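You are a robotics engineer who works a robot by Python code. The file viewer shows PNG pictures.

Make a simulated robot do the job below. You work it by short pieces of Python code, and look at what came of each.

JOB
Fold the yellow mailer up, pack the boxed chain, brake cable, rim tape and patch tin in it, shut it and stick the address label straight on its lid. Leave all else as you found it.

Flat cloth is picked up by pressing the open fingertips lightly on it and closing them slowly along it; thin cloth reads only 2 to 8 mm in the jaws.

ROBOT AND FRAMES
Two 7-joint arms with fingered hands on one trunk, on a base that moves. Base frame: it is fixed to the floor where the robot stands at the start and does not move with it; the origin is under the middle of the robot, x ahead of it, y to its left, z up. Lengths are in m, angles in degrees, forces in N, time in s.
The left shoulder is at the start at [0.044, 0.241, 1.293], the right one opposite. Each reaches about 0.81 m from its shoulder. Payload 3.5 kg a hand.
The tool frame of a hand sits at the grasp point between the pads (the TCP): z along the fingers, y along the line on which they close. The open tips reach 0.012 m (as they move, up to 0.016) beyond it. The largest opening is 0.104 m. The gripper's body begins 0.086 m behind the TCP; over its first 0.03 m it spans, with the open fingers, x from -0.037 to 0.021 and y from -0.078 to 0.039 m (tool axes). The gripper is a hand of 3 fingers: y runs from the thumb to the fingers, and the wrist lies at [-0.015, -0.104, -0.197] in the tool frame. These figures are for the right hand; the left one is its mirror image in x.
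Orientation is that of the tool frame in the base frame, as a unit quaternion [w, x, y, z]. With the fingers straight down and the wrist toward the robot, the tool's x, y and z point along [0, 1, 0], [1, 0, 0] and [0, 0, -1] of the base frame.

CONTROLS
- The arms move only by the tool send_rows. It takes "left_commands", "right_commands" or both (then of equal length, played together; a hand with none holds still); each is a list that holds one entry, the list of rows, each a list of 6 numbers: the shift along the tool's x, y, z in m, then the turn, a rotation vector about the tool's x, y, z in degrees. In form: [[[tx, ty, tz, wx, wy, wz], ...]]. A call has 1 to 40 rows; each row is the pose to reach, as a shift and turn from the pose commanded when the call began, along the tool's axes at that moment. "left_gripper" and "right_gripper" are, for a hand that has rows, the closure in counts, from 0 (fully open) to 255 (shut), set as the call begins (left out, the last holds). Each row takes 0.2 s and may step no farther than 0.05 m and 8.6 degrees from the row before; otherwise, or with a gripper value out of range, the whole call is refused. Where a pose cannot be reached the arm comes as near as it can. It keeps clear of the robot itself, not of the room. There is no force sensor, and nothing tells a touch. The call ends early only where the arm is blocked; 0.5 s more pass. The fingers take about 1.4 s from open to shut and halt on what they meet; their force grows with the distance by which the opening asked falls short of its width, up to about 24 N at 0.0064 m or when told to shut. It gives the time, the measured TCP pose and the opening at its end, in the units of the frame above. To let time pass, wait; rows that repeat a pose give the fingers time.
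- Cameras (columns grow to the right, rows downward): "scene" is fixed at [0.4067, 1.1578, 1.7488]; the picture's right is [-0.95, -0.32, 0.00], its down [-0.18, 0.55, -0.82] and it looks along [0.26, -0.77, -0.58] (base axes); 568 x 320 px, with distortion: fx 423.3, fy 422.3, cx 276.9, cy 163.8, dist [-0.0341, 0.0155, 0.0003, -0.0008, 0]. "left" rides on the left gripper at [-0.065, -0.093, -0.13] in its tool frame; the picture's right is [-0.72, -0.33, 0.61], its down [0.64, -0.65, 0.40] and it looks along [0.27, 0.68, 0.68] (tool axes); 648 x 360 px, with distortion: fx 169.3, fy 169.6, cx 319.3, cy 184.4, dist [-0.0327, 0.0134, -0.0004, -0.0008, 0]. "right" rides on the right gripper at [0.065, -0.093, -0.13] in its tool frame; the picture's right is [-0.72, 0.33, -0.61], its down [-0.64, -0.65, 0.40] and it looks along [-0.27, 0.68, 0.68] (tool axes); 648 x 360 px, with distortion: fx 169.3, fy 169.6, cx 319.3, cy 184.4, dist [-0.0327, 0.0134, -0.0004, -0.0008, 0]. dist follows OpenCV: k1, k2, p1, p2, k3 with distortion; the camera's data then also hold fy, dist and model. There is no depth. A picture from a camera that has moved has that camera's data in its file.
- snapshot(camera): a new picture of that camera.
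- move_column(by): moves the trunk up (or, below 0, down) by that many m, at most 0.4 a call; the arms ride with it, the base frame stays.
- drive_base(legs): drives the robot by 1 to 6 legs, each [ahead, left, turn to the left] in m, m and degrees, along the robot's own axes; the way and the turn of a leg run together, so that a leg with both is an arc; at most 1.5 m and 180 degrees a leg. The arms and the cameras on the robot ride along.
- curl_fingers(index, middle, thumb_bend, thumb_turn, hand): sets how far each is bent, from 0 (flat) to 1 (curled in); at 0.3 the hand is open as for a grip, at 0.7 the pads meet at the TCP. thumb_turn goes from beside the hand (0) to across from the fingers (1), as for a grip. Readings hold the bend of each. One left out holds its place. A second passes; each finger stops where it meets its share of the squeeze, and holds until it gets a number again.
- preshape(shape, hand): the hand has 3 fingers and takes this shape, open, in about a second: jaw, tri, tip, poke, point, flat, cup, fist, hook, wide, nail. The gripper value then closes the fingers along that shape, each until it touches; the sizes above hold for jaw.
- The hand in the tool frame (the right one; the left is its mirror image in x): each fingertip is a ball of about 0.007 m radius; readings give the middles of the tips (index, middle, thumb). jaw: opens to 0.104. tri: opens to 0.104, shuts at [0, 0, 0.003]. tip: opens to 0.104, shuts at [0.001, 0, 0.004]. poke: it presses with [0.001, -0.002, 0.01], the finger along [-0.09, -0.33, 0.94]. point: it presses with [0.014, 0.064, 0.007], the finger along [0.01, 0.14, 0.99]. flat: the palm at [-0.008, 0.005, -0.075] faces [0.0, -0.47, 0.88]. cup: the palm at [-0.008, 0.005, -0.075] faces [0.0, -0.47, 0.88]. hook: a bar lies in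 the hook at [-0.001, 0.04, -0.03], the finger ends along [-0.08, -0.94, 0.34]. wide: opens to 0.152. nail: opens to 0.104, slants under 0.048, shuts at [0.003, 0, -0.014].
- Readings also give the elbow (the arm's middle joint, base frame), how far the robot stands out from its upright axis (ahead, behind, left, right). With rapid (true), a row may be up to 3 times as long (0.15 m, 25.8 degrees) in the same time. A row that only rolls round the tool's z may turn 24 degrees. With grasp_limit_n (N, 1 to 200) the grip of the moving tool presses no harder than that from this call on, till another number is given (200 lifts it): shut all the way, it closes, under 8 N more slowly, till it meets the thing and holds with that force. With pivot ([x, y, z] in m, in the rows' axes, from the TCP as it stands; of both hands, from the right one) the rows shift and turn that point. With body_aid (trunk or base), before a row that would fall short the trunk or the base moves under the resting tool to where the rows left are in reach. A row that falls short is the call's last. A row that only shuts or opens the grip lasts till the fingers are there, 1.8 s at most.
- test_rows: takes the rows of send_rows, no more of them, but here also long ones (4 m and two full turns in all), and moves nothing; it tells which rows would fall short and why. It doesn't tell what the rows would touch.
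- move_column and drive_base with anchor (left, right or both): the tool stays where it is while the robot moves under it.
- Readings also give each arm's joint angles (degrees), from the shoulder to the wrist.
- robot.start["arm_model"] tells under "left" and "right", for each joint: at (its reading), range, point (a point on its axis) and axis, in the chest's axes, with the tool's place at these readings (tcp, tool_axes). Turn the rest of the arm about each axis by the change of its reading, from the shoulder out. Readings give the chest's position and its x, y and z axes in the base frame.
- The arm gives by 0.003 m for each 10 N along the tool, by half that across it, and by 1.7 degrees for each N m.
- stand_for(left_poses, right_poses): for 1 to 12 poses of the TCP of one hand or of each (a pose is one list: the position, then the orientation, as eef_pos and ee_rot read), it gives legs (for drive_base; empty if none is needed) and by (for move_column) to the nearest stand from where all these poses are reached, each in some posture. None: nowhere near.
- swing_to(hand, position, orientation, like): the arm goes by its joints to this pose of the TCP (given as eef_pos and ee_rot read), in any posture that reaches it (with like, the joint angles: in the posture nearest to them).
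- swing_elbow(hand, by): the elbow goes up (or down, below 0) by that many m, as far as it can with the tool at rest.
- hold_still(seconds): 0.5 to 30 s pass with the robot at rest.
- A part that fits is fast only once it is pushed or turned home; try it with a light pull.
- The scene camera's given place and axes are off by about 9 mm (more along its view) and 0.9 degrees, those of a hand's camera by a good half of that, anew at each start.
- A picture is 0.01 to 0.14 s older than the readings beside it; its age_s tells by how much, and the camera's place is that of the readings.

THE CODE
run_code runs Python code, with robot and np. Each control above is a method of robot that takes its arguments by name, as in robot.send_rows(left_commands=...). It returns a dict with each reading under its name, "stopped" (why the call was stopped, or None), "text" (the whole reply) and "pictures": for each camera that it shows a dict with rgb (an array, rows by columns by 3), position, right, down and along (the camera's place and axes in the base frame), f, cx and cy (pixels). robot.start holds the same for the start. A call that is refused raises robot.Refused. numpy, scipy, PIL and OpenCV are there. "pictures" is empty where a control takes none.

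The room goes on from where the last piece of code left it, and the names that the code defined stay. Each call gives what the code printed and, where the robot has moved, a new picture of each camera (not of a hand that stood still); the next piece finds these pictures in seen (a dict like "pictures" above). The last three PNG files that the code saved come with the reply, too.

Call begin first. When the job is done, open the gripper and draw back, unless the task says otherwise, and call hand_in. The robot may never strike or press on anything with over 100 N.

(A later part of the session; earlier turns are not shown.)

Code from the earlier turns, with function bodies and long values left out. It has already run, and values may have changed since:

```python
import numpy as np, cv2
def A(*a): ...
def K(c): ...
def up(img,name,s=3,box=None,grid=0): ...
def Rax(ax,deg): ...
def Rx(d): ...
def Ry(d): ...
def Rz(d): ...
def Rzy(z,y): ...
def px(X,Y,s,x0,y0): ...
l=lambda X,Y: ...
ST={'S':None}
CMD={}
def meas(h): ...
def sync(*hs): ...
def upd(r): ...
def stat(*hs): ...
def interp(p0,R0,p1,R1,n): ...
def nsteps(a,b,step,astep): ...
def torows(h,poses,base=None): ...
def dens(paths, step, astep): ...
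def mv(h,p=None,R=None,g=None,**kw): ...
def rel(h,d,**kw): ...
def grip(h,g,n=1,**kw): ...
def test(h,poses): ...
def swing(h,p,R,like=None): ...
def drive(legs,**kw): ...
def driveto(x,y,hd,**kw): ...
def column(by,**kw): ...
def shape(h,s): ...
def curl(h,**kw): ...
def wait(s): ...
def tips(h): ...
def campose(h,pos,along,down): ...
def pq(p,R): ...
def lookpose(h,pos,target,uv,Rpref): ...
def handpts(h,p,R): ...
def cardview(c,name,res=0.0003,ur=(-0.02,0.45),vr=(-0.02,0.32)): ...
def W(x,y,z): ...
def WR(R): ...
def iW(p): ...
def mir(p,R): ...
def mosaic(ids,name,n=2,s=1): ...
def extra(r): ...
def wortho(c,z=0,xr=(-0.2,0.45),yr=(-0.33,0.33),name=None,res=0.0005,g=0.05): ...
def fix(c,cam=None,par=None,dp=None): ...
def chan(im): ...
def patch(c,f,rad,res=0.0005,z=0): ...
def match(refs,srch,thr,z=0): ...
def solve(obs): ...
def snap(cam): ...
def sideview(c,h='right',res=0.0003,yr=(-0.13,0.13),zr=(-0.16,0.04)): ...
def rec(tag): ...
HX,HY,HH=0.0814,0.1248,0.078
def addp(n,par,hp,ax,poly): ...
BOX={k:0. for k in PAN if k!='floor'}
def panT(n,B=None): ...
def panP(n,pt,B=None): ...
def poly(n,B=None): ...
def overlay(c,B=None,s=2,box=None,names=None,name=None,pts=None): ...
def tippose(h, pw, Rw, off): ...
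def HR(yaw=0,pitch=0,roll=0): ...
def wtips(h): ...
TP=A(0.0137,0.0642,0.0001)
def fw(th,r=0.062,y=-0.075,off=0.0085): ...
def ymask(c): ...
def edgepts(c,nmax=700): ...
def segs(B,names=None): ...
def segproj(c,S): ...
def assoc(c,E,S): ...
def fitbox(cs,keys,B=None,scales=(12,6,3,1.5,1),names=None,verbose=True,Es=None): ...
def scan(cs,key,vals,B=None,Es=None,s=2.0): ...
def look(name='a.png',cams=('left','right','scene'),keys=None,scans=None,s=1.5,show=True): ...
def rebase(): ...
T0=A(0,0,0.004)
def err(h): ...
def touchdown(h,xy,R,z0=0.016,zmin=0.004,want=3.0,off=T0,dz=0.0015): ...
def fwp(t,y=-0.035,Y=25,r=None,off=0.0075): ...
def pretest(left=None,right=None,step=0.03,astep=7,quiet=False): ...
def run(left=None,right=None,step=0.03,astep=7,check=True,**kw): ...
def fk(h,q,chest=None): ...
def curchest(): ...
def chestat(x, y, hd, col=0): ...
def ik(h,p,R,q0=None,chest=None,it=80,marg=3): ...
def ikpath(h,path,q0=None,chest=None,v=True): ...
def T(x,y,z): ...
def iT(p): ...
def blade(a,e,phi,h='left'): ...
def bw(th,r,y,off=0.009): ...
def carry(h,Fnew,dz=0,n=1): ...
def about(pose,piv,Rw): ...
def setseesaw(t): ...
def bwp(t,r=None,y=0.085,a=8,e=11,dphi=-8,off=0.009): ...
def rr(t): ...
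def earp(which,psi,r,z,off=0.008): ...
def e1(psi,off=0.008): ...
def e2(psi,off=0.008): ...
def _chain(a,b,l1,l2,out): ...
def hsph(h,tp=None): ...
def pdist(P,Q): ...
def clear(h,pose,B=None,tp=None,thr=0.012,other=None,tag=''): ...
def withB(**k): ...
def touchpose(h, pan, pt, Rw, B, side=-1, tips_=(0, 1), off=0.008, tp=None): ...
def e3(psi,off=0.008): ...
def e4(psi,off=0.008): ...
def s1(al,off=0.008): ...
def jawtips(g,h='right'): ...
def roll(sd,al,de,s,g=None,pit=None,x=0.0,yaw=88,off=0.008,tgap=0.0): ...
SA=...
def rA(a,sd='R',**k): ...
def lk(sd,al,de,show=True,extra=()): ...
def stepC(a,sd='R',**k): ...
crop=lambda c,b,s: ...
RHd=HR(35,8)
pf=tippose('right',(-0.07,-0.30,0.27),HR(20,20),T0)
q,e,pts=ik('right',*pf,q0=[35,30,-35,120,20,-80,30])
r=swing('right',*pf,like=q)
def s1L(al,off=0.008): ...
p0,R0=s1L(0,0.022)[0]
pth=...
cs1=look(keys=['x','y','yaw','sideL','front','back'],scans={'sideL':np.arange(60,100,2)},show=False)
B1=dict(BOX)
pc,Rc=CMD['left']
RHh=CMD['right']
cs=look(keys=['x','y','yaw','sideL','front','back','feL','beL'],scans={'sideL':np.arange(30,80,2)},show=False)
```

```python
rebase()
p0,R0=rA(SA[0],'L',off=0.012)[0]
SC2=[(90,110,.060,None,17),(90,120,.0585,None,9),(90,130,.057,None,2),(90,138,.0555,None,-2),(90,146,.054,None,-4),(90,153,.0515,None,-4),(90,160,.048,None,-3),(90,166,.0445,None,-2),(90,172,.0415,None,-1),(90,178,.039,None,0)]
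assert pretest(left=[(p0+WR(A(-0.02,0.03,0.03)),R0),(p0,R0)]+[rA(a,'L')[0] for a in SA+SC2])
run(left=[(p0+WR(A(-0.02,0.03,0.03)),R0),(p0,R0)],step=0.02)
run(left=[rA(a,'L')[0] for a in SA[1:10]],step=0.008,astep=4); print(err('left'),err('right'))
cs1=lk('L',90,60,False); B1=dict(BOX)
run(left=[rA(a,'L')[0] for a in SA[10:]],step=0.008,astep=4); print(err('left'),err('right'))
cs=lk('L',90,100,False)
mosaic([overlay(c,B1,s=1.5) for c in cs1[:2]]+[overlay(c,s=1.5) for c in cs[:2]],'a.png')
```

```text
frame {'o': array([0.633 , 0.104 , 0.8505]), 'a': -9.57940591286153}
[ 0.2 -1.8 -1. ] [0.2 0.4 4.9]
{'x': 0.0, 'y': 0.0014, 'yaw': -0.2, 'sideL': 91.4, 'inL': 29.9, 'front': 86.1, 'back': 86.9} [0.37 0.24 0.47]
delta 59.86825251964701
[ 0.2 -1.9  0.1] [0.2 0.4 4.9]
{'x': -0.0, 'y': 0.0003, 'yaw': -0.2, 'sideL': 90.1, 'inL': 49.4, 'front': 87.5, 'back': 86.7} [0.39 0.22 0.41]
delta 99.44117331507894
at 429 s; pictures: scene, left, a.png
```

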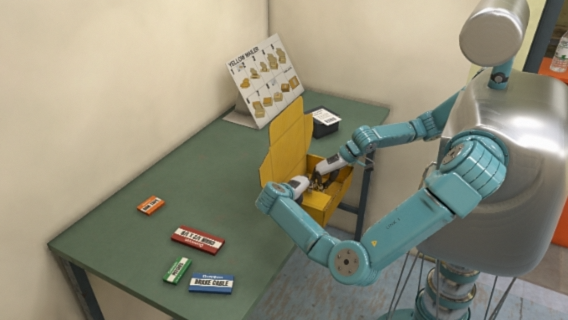

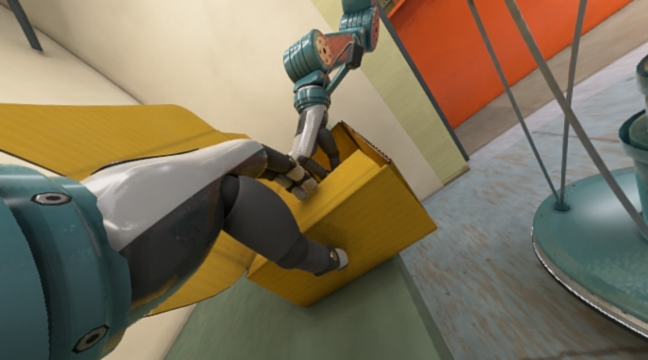

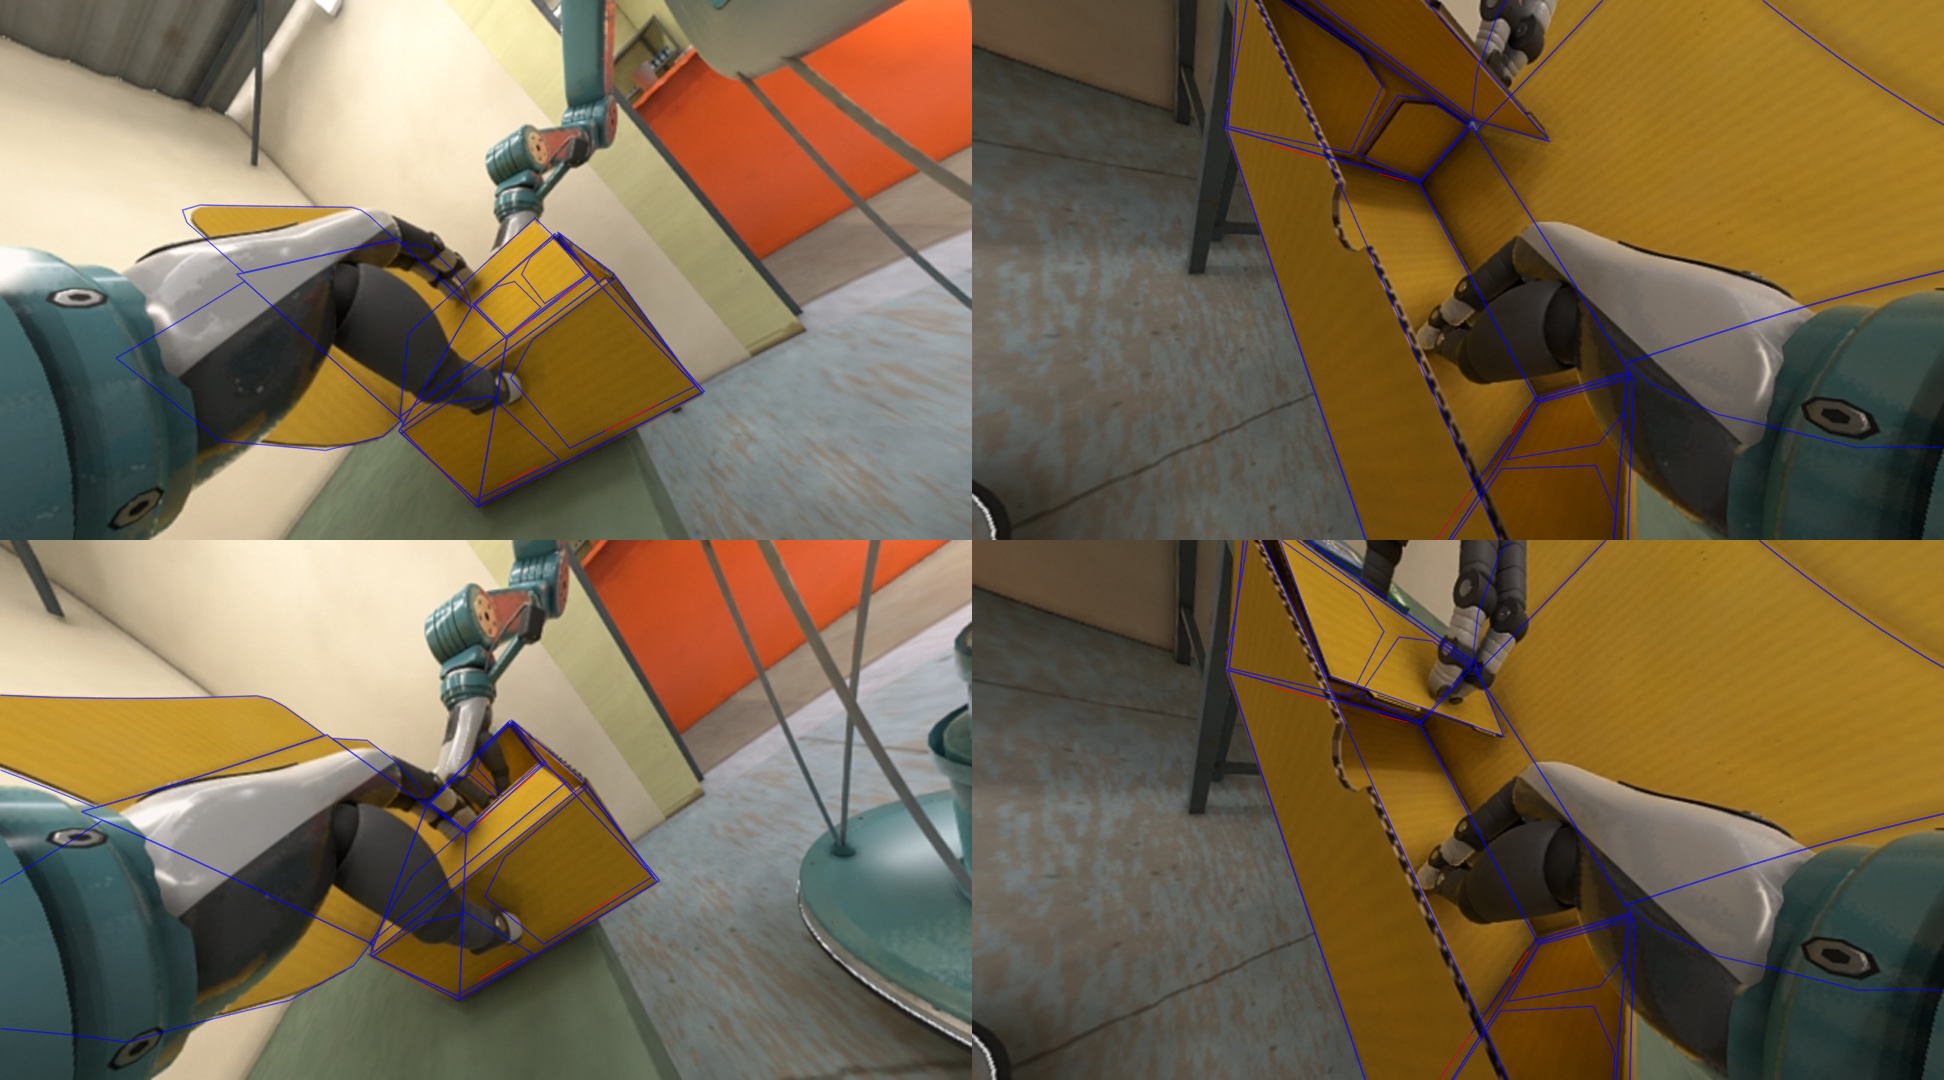

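```python
for a in SC2: stepC(a,'L')
BOX.update(sideL=90,stripL=90,inL=90,feL=90,beL=90)
cs=look(keys=['x','y','yaw','sideL','front','back'],show=False); print(err('right'))
mosaic([crop(cs[1],(200,40,360,160),6),crop(cs[0],(280,120,440,240),6),overlay(cs[0],s=1.5),overlay(cs[1],s=1.5)],'a.png')
```

```text
110 102 [-0.2 -0.5 -1.4] 0.0599 [[-0.0093, 0.0619, 0.0684], [0.0086, 0.0614, 0.0693], [-0.0051, 0.1328, 0.0482]]
120 118 [-0.3 -1.1 -1.1] 0.0529 [[-0.0088, 0.066, 0.0599], [0.0082, 0.0647, 0.0599], [-0.0052, 0.1324, 0.0503]]
130 133 [-0.2 -3.  -0.2] 0.0463 [[-0.0083, 0.069, 0.0522], [0.0081, 0.0688, 0.0529], [-0.0049, 0.1305, 0.0512]]
138 146 [ 0.3 -1.6 -1. ] 0.0429 [[-0.008, 0.0754, 0.0454], [0.0099, 0.0749, 0.0468], [-0.0036, 0.131, 0.0488]]
146 161 [0.8 1.2 0.8] 0.0362 [[-0.0073, 0.0878, 0.0439], [0.0097, 0.0859, 0.0452], [-0.0042, 0.1323, 0.0476]]
153 175 [0.7 0.9 1.5] 0.0317 [[-0.0072, 0.0923, 0.0417], [0.0096, 0.0905, 0.0426], [-0.0033, 0.133, 0.0456]]
160 191 [0.3 1.4 0.2] 0.0273 [[-0.0076, 0.0981, 0.041], [0.0093, 0.0984, 0.0421], [-0.003, 0.1322, 0.0442]]
166 204 [ 0.3 -1.2 -0.4] 0.0228 [[-0.0076, 0.099, 0.0399], [0.0093, 0.0991, 0.0406], [-0.0033, 0.131, 0.0417]]
172 216 [ 0.8 -1.3  0.1] 0.0199 [[-0.0079, 0.1022, 0.0403], [0.0093, 0.1023, 0.0418], [-0.0022, 0.1333, 0.0436]]
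178 226 [ 0.5 -1.9 -0.6] 0.0181 [[-0.0055, 0.104, 0.041], [0.0089, 0.1037, 0.0421], [-0.0026, 0.1338, 0.0424]]
{'x': 0.0, 'y': 0.0016, 'yaw': -0.1, 'sideL': 88.1, 'front': 87.4, 'back': 86.8} [0.39 0.22 0.37]
[-0.   0.7  4.9]
at 437 s; pictures: scene, left, a.png
```

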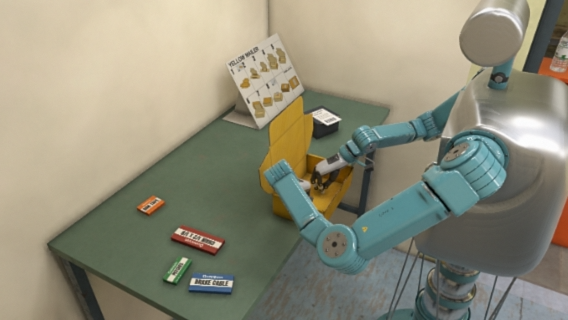

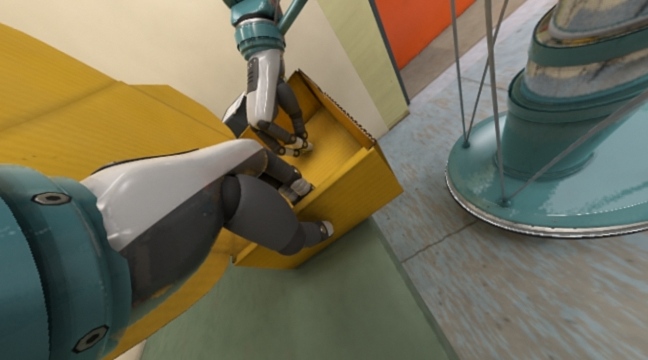

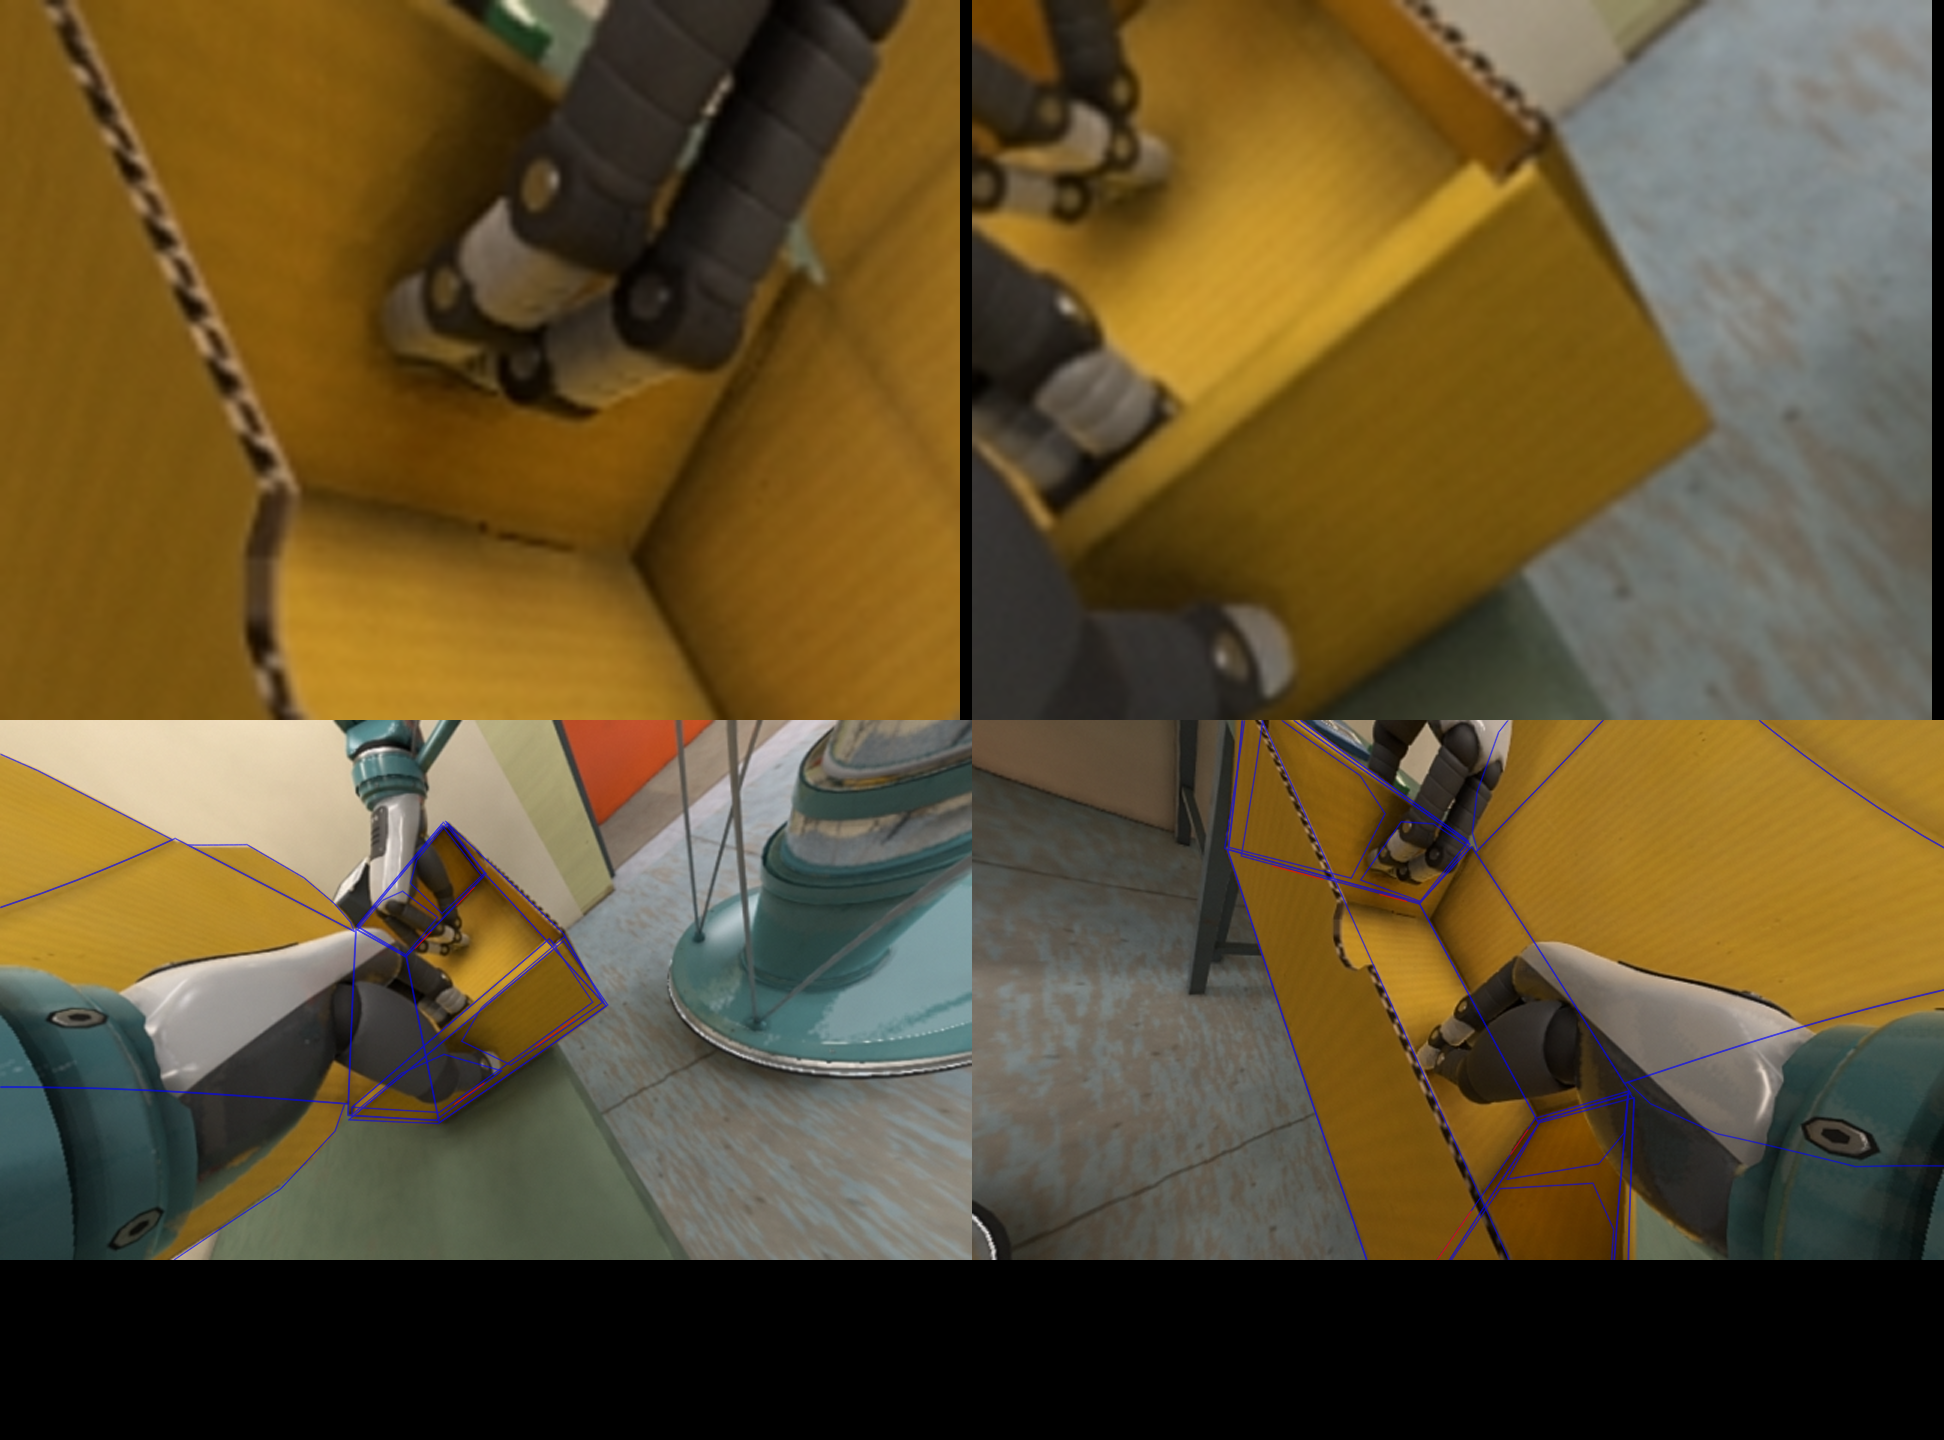

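```python
def rep(h): print(err(h),ST['S'][h+'_finger_gap'],wtips(h).round(4).tolist())
grip('left',255,n=2); rep('left')
for dz in (0.002,0.002,0.002):
    if wtips('left')[:2,1].mean()>0.1105: break
    rel('left',(0,0,dz)); rep('left')
c=snap('right'); up(c,'a.png',6,(200,40,360,160))
```

```text
[ 1.2 -2.3  0.3] 0.0174 [[-0.0078, 0.1037, 0.0419], [0.0099, 0.1035, 0.0431], [-0.0019, 0.1334, 0.0433]]
[ 0.9 -2.1 -1.5] 0.0173 [[-0.0081, 0.1039, 0.0421], [0.0097, 0.1036, 0.0433], [-0.0022, 0.1336, 0.0436]]
[ 0.4 -1.7 -2.7] 0.017 [[-0.0089, 0.1056, 0.0426], [0.0083, 0.1051, 0.0445], [-0.0039, 0.1332, 0.0447]]
[ 1.1 -0.7 -3.3] 0.0163 [[-0.0082, 0.1066, 0.044], [0.01, 0.1061, 0.047], [-0.0023, 0.1339, 0.0465]]
at 439 s; pictures: scene, a.png
```

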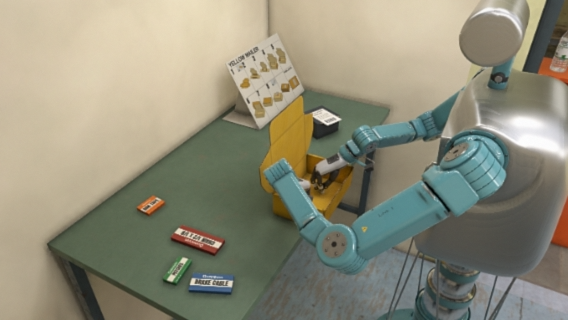

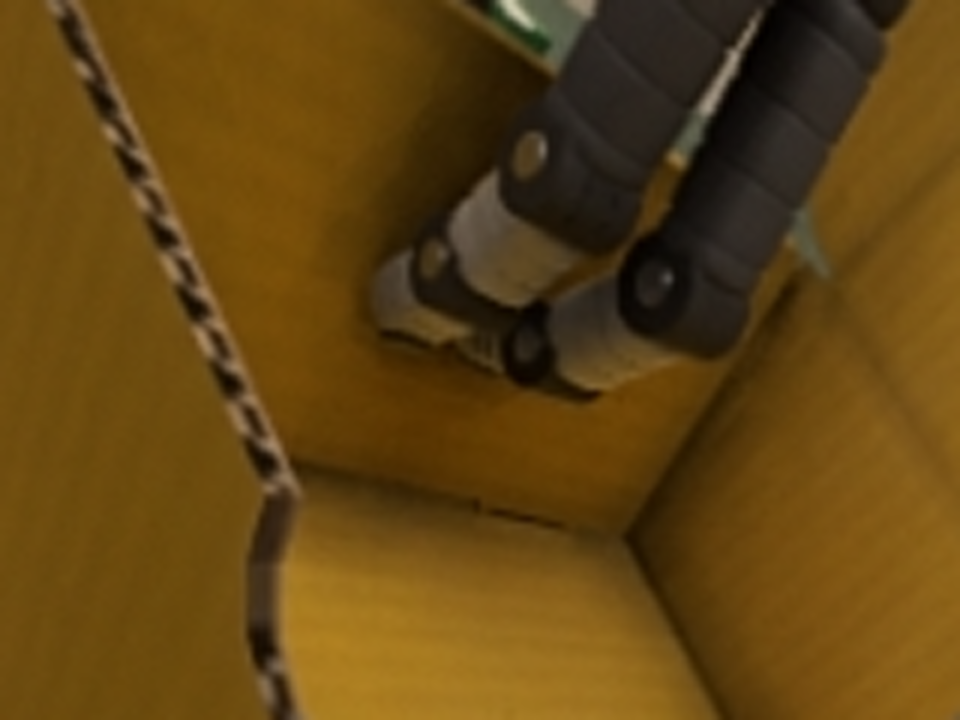

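```python
rel('left',(0,0,-0.003)); rep('left')
th=wtips('left')[2]; base=CMD['left']
for a in (4,8,12):
    run(left=[about(base,th,Rx(-a))]); rep('left')
    if wtips('left')[:2,1].mean()>0.1105: break
c=snap('right'); up(c,'a.png',6,(200,40,360,160))
```

```text
[ 0.6  0.8 -2.7] 0.0145 [[-0.0086, 0.1111, 0.0424], [0.0095, 0.1101, 0.045], [-0.0034, 0.1341, 0.0437]]
[ 1.  -1.3 -2.3] 0.0131 [[-0.0072, 0.1123, 0.0453], [0.0088, 0.1122, 0.0477], [-0.0035, 0.1307, 0.0441]]
at 443 s; pictures: scene, left, a.png
```

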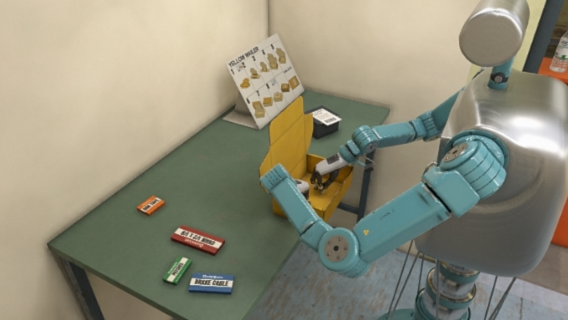

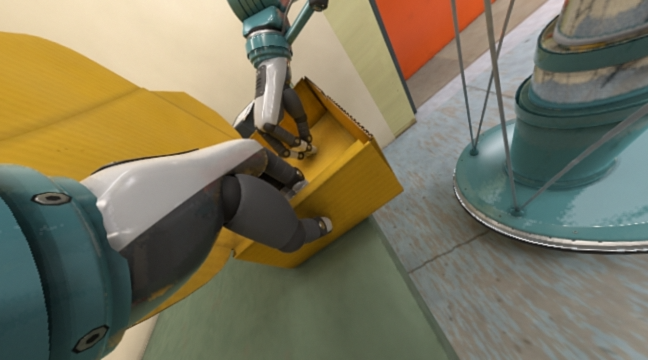

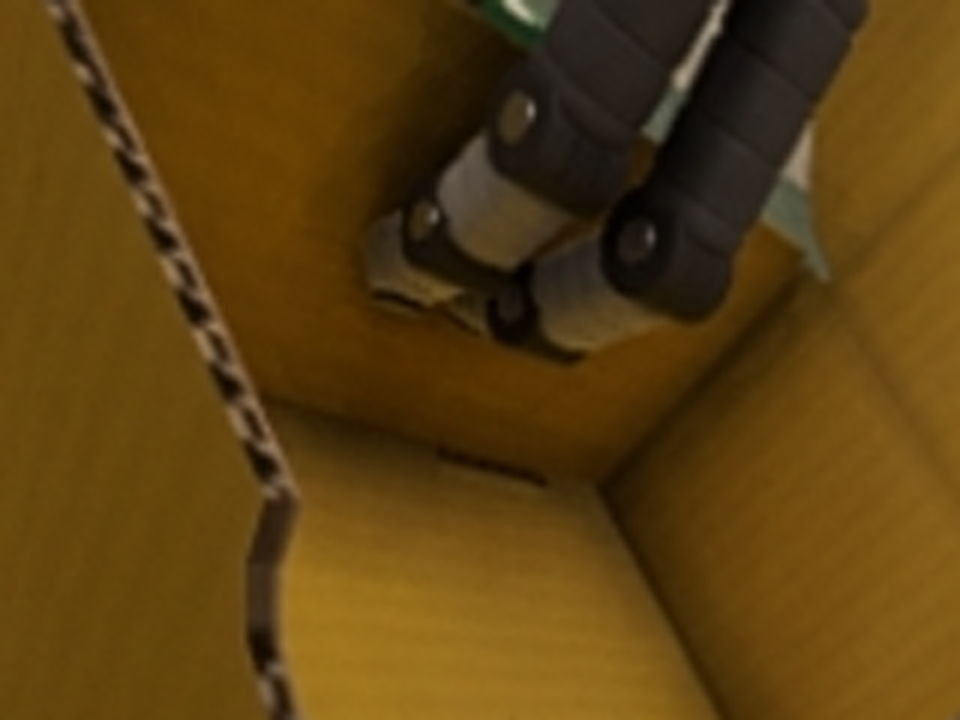

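```python
run(left=[base]); rep('left')
rel('left',(0,0,-0.003)); rep('left')
rel('left',(0,0,-0.002)); rep('left')
grip('left',190); grip('left',150)
pc,Rc=CMD['left']
run(left=[(pc+A(0,0,0.10),Rc),tippose('left',(-0.02,0.2,0.17),HR(-40,10),T0)],right=[tippose('right',(-0.008,-0.04,0.05),RHd,T0),tippose('right',(0.02,-0.03,0.07),HR(30,-8),T0)],step=0.02)
cs=look(keys=['x','y','yaw','sideR','sideL','front','back','lid']); stat()
up(cs[1],'b.png',5,(80,0,360,180))
```

```text
[ 0.3 -1.1 -3.7] 0.0109 [[-0.0075, 0.1126, 0.0422], [0.008, 0.1119, 0.0449], [-0.0042, 0.1307, 0.0425]]
[ 0.4 -1.2 -1.2] 0.0109 [[-0.0074, 0.1125, 0.0417], [0.0082, 0.1119, 0.0445], [-0.0041, 0.1306, 0.042]]
[-0.4 -0.4  0.3] 0.0109 [[-0.0085, 0.113, 0.0416], [0.0074, 0.1127, 0.044], [-0.0049, 0.1314, 0.0415]]
{'x': 0.0011, 'y': -0.0003, 'yaw': -0.2, 'sideR': 88.4, 'sideL': 88.0, 'front': 86.5, 'back': 83.2, 'lid': 3.9} [0.3  0.38 0.47]
left p [0.6455 0.304  1.0228] err mm [-0.6 -1.  -1.6] ang 0.3 gap 0.0437 jaw j [33.7, 57.4, -30.2, 125.8, 60.7, -61.6, 9.6] elb [0.409, 0.634, 1.1231]
right p [0.648  0.0707 0.9236] err mm [-0.3 -0.6 -0.9] ang 0.2 gap 0.0 jaw j [49.8, 14.6, -54.1, 94.4, 32.7, -82.6, 26.1] elb [0.3849, -0.1544, 1.0608]
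at 449 s; pictures: scene, right, left, a.png, b.png
```

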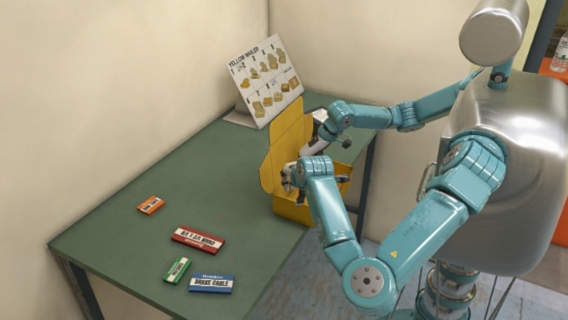

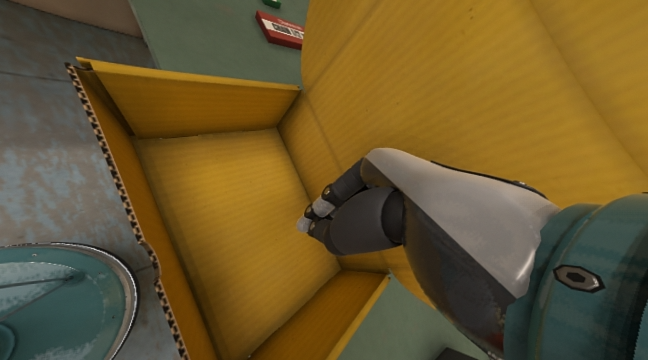

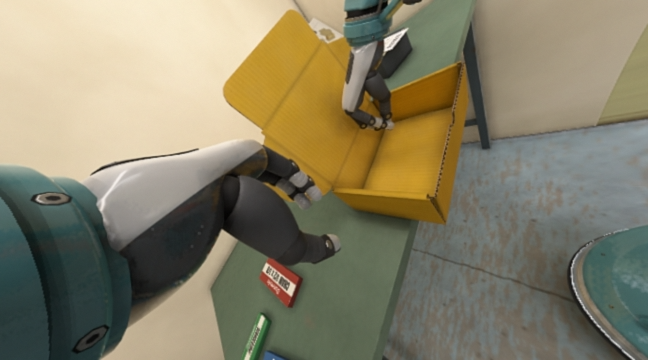

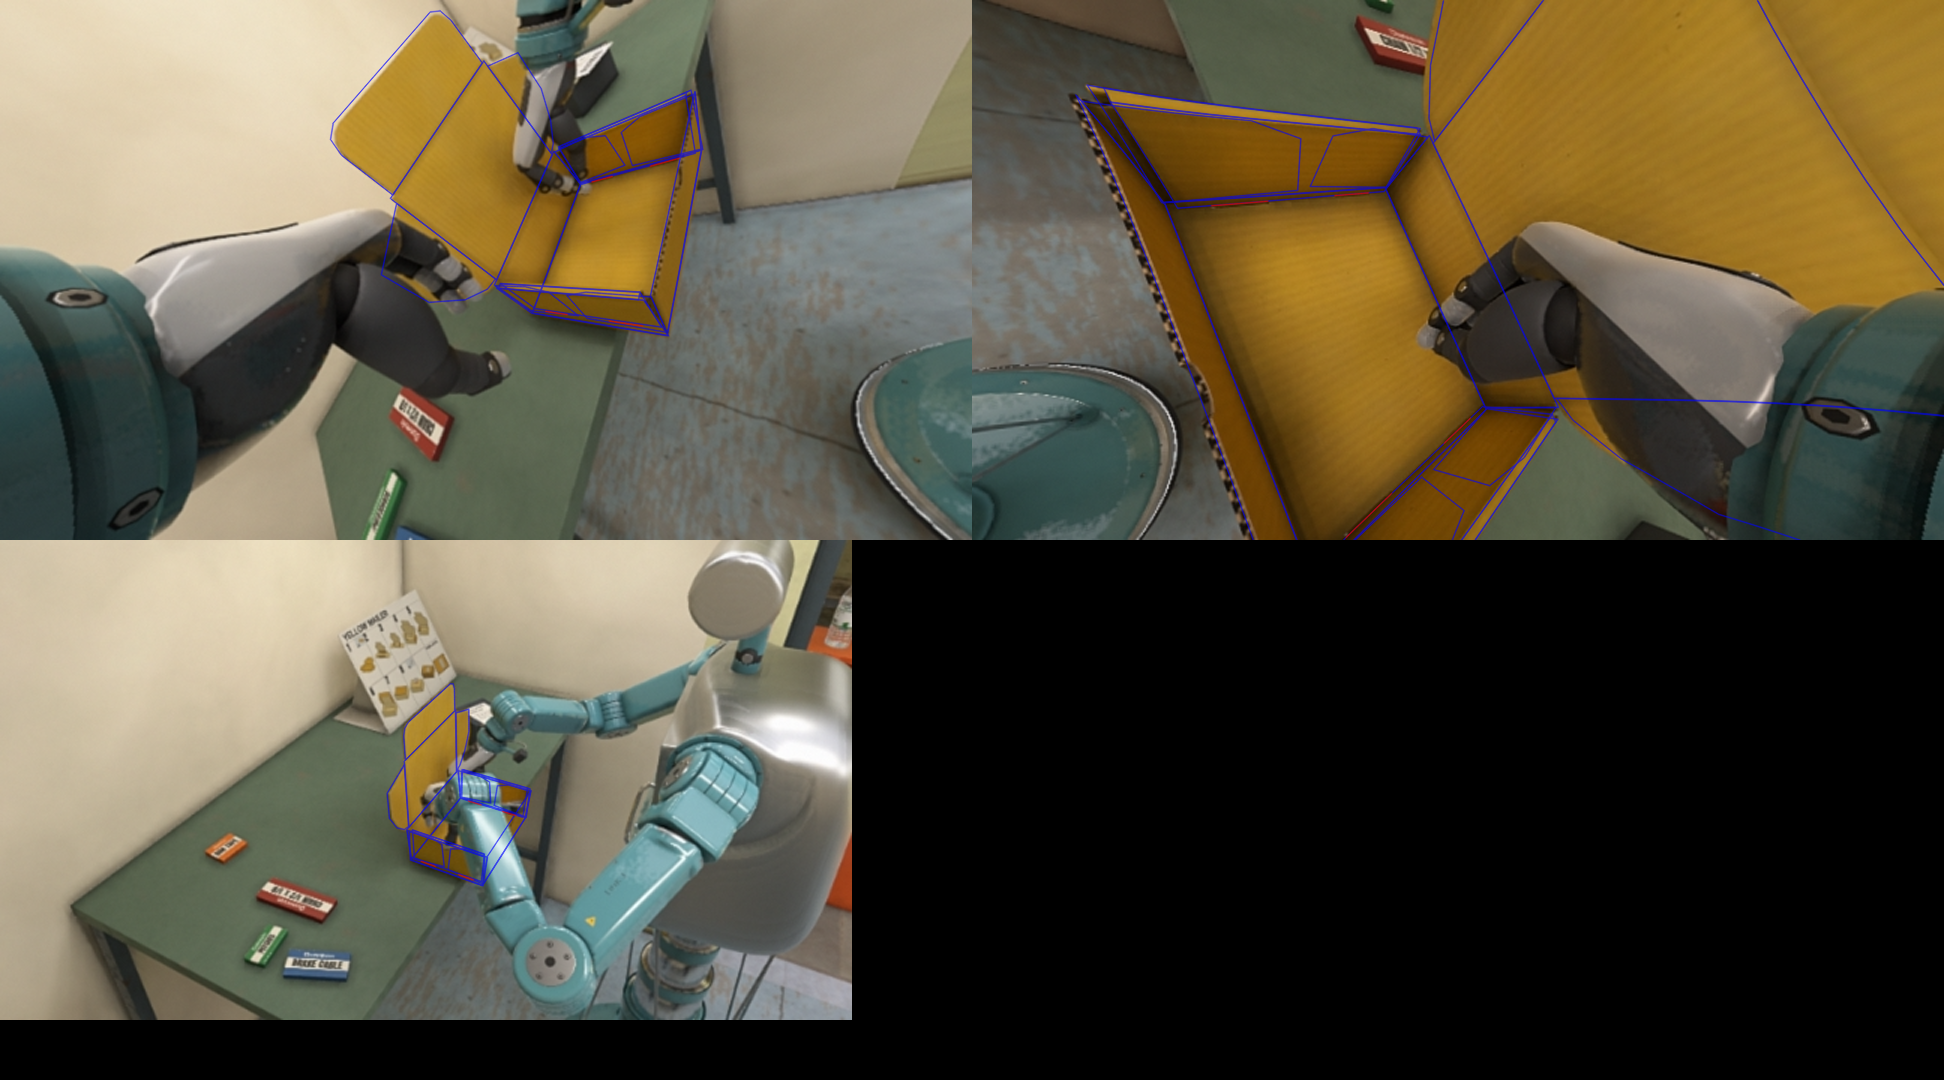

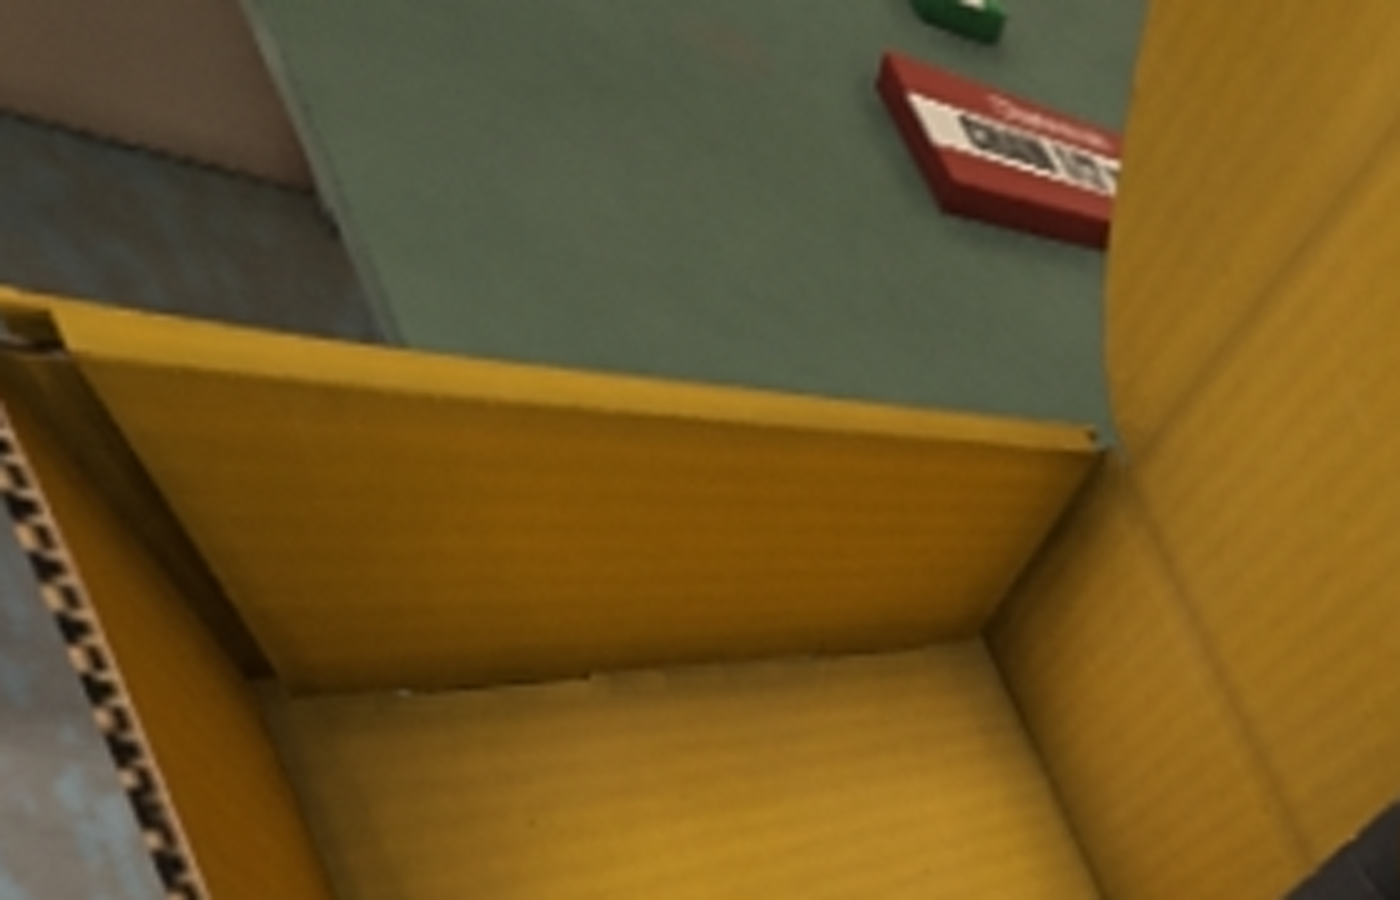

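```python
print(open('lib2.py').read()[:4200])
p,R=CMD['right']
run(right=[(p+A(0,0,0.09),R)])
cs=look('a.png',s=1.5)
up(cs[2]['rgb'],'b.png',s=3)
stat('left','right')
```

```text
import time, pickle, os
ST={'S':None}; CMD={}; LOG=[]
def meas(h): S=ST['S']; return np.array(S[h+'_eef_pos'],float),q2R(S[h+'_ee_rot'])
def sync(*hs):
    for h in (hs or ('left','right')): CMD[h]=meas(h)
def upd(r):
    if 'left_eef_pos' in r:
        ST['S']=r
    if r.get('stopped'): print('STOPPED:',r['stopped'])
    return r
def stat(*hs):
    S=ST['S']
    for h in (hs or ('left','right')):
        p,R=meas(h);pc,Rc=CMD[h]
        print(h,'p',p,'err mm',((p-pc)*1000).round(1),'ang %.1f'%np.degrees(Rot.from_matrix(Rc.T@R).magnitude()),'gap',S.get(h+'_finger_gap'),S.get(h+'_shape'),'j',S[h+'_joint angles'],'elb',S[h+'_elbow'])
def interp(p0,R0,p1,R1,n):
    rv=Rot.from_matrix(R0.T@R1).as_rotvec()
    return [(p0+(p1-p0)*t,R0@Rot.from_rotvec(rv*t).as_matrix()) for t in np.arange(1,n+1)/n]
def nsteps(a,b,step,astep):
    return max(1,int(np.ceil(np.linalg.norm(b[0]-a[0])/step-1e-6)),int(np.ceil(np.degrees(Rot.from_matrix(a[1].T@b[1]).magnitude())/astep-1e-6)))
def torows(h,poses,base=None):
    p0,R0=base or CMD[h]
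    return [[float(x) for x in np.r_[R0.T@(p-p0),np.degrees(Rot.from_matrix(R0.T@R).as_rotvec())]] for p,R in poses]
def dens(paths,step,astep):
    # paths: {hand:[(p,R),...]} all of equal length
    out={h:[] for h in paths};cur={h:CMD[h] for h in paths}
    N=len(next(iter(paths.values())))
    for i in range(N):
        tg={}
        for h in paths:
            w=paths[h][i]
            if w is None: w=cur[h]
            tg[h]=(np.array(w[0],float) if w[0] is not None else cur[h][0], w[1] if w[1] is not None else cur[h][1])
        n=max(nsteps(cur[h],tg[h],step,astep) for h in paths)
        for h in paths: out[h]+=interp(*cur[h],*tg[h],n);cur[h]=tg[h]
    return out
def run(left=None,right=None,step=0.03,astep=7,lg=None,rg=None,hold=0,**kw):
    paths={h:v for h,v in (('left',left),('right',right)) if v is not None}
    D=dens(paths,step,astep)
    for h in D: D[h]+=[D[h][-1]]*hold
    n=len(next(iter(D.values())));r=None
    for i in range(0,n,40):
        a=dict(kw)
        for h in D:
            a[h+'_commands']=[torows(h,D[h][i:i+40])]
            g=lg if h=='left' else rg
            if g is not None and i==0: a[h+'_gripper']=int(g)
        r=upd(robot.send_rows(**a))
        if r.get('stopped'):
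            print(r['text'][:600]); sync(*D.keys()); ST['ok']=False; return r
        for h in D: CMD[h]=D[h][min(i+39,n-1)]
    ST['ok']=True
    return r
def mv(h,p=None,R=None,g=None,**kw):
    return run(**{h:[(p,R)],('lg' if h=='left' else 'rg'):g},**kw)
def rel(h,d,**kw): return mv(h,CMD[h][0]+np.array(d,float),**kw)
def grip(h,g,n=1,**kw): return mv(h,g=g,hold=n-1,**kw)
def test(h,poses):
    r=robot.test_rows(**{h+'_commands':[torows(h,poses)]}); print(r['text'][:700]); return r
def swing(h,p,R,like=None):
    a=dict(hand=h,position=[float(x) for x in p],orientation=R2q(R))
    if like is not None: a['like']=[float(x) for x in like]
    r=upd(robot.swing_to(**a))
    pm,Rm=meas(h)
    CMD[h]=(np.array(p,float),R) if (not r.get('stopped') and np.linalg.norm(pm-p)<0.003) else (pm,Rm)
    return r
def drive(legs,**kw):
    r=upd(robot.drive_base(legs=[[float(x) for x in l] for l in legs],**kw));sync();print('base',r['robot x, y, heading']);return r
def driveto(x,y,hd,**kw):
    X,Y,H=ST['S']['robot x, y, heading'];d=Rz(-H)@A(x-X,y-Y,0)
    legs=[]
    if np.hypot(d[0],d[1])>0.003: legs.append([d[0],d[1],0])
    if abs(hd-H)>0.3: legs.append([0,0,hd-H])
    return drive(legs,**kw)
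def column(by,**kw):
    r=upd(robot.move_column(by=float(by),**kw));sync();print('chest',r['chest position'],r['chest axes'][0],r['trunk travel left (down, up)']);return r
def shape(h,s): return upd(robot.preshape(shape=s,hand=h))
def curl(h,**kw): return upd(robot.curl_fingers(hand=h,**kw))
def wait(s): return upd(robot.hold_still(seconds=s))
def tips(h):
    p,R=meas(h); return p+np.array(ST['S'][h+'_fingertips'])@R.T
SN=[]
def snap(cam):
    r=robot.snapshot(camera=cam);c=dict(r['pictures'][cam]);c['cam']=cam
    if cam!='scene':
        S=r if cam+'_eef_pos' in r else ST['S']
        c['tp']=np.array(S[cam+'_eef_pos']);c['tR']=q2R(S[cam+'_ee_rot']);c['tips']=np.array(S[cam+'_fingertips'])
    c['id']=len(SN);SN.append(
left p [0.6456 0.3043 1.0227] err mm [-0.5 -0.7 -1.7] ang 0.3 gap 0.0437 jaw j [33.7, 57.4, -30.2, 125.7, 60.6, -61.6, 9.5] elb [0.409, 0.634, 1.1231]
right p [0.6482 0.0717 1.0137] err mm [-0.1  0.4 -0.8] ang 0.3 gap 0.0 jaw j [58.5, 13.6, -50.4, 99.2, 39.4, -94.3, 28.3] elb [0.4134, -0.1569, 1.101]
at 450 s; pictures: scene, right, a.png, b.png
```

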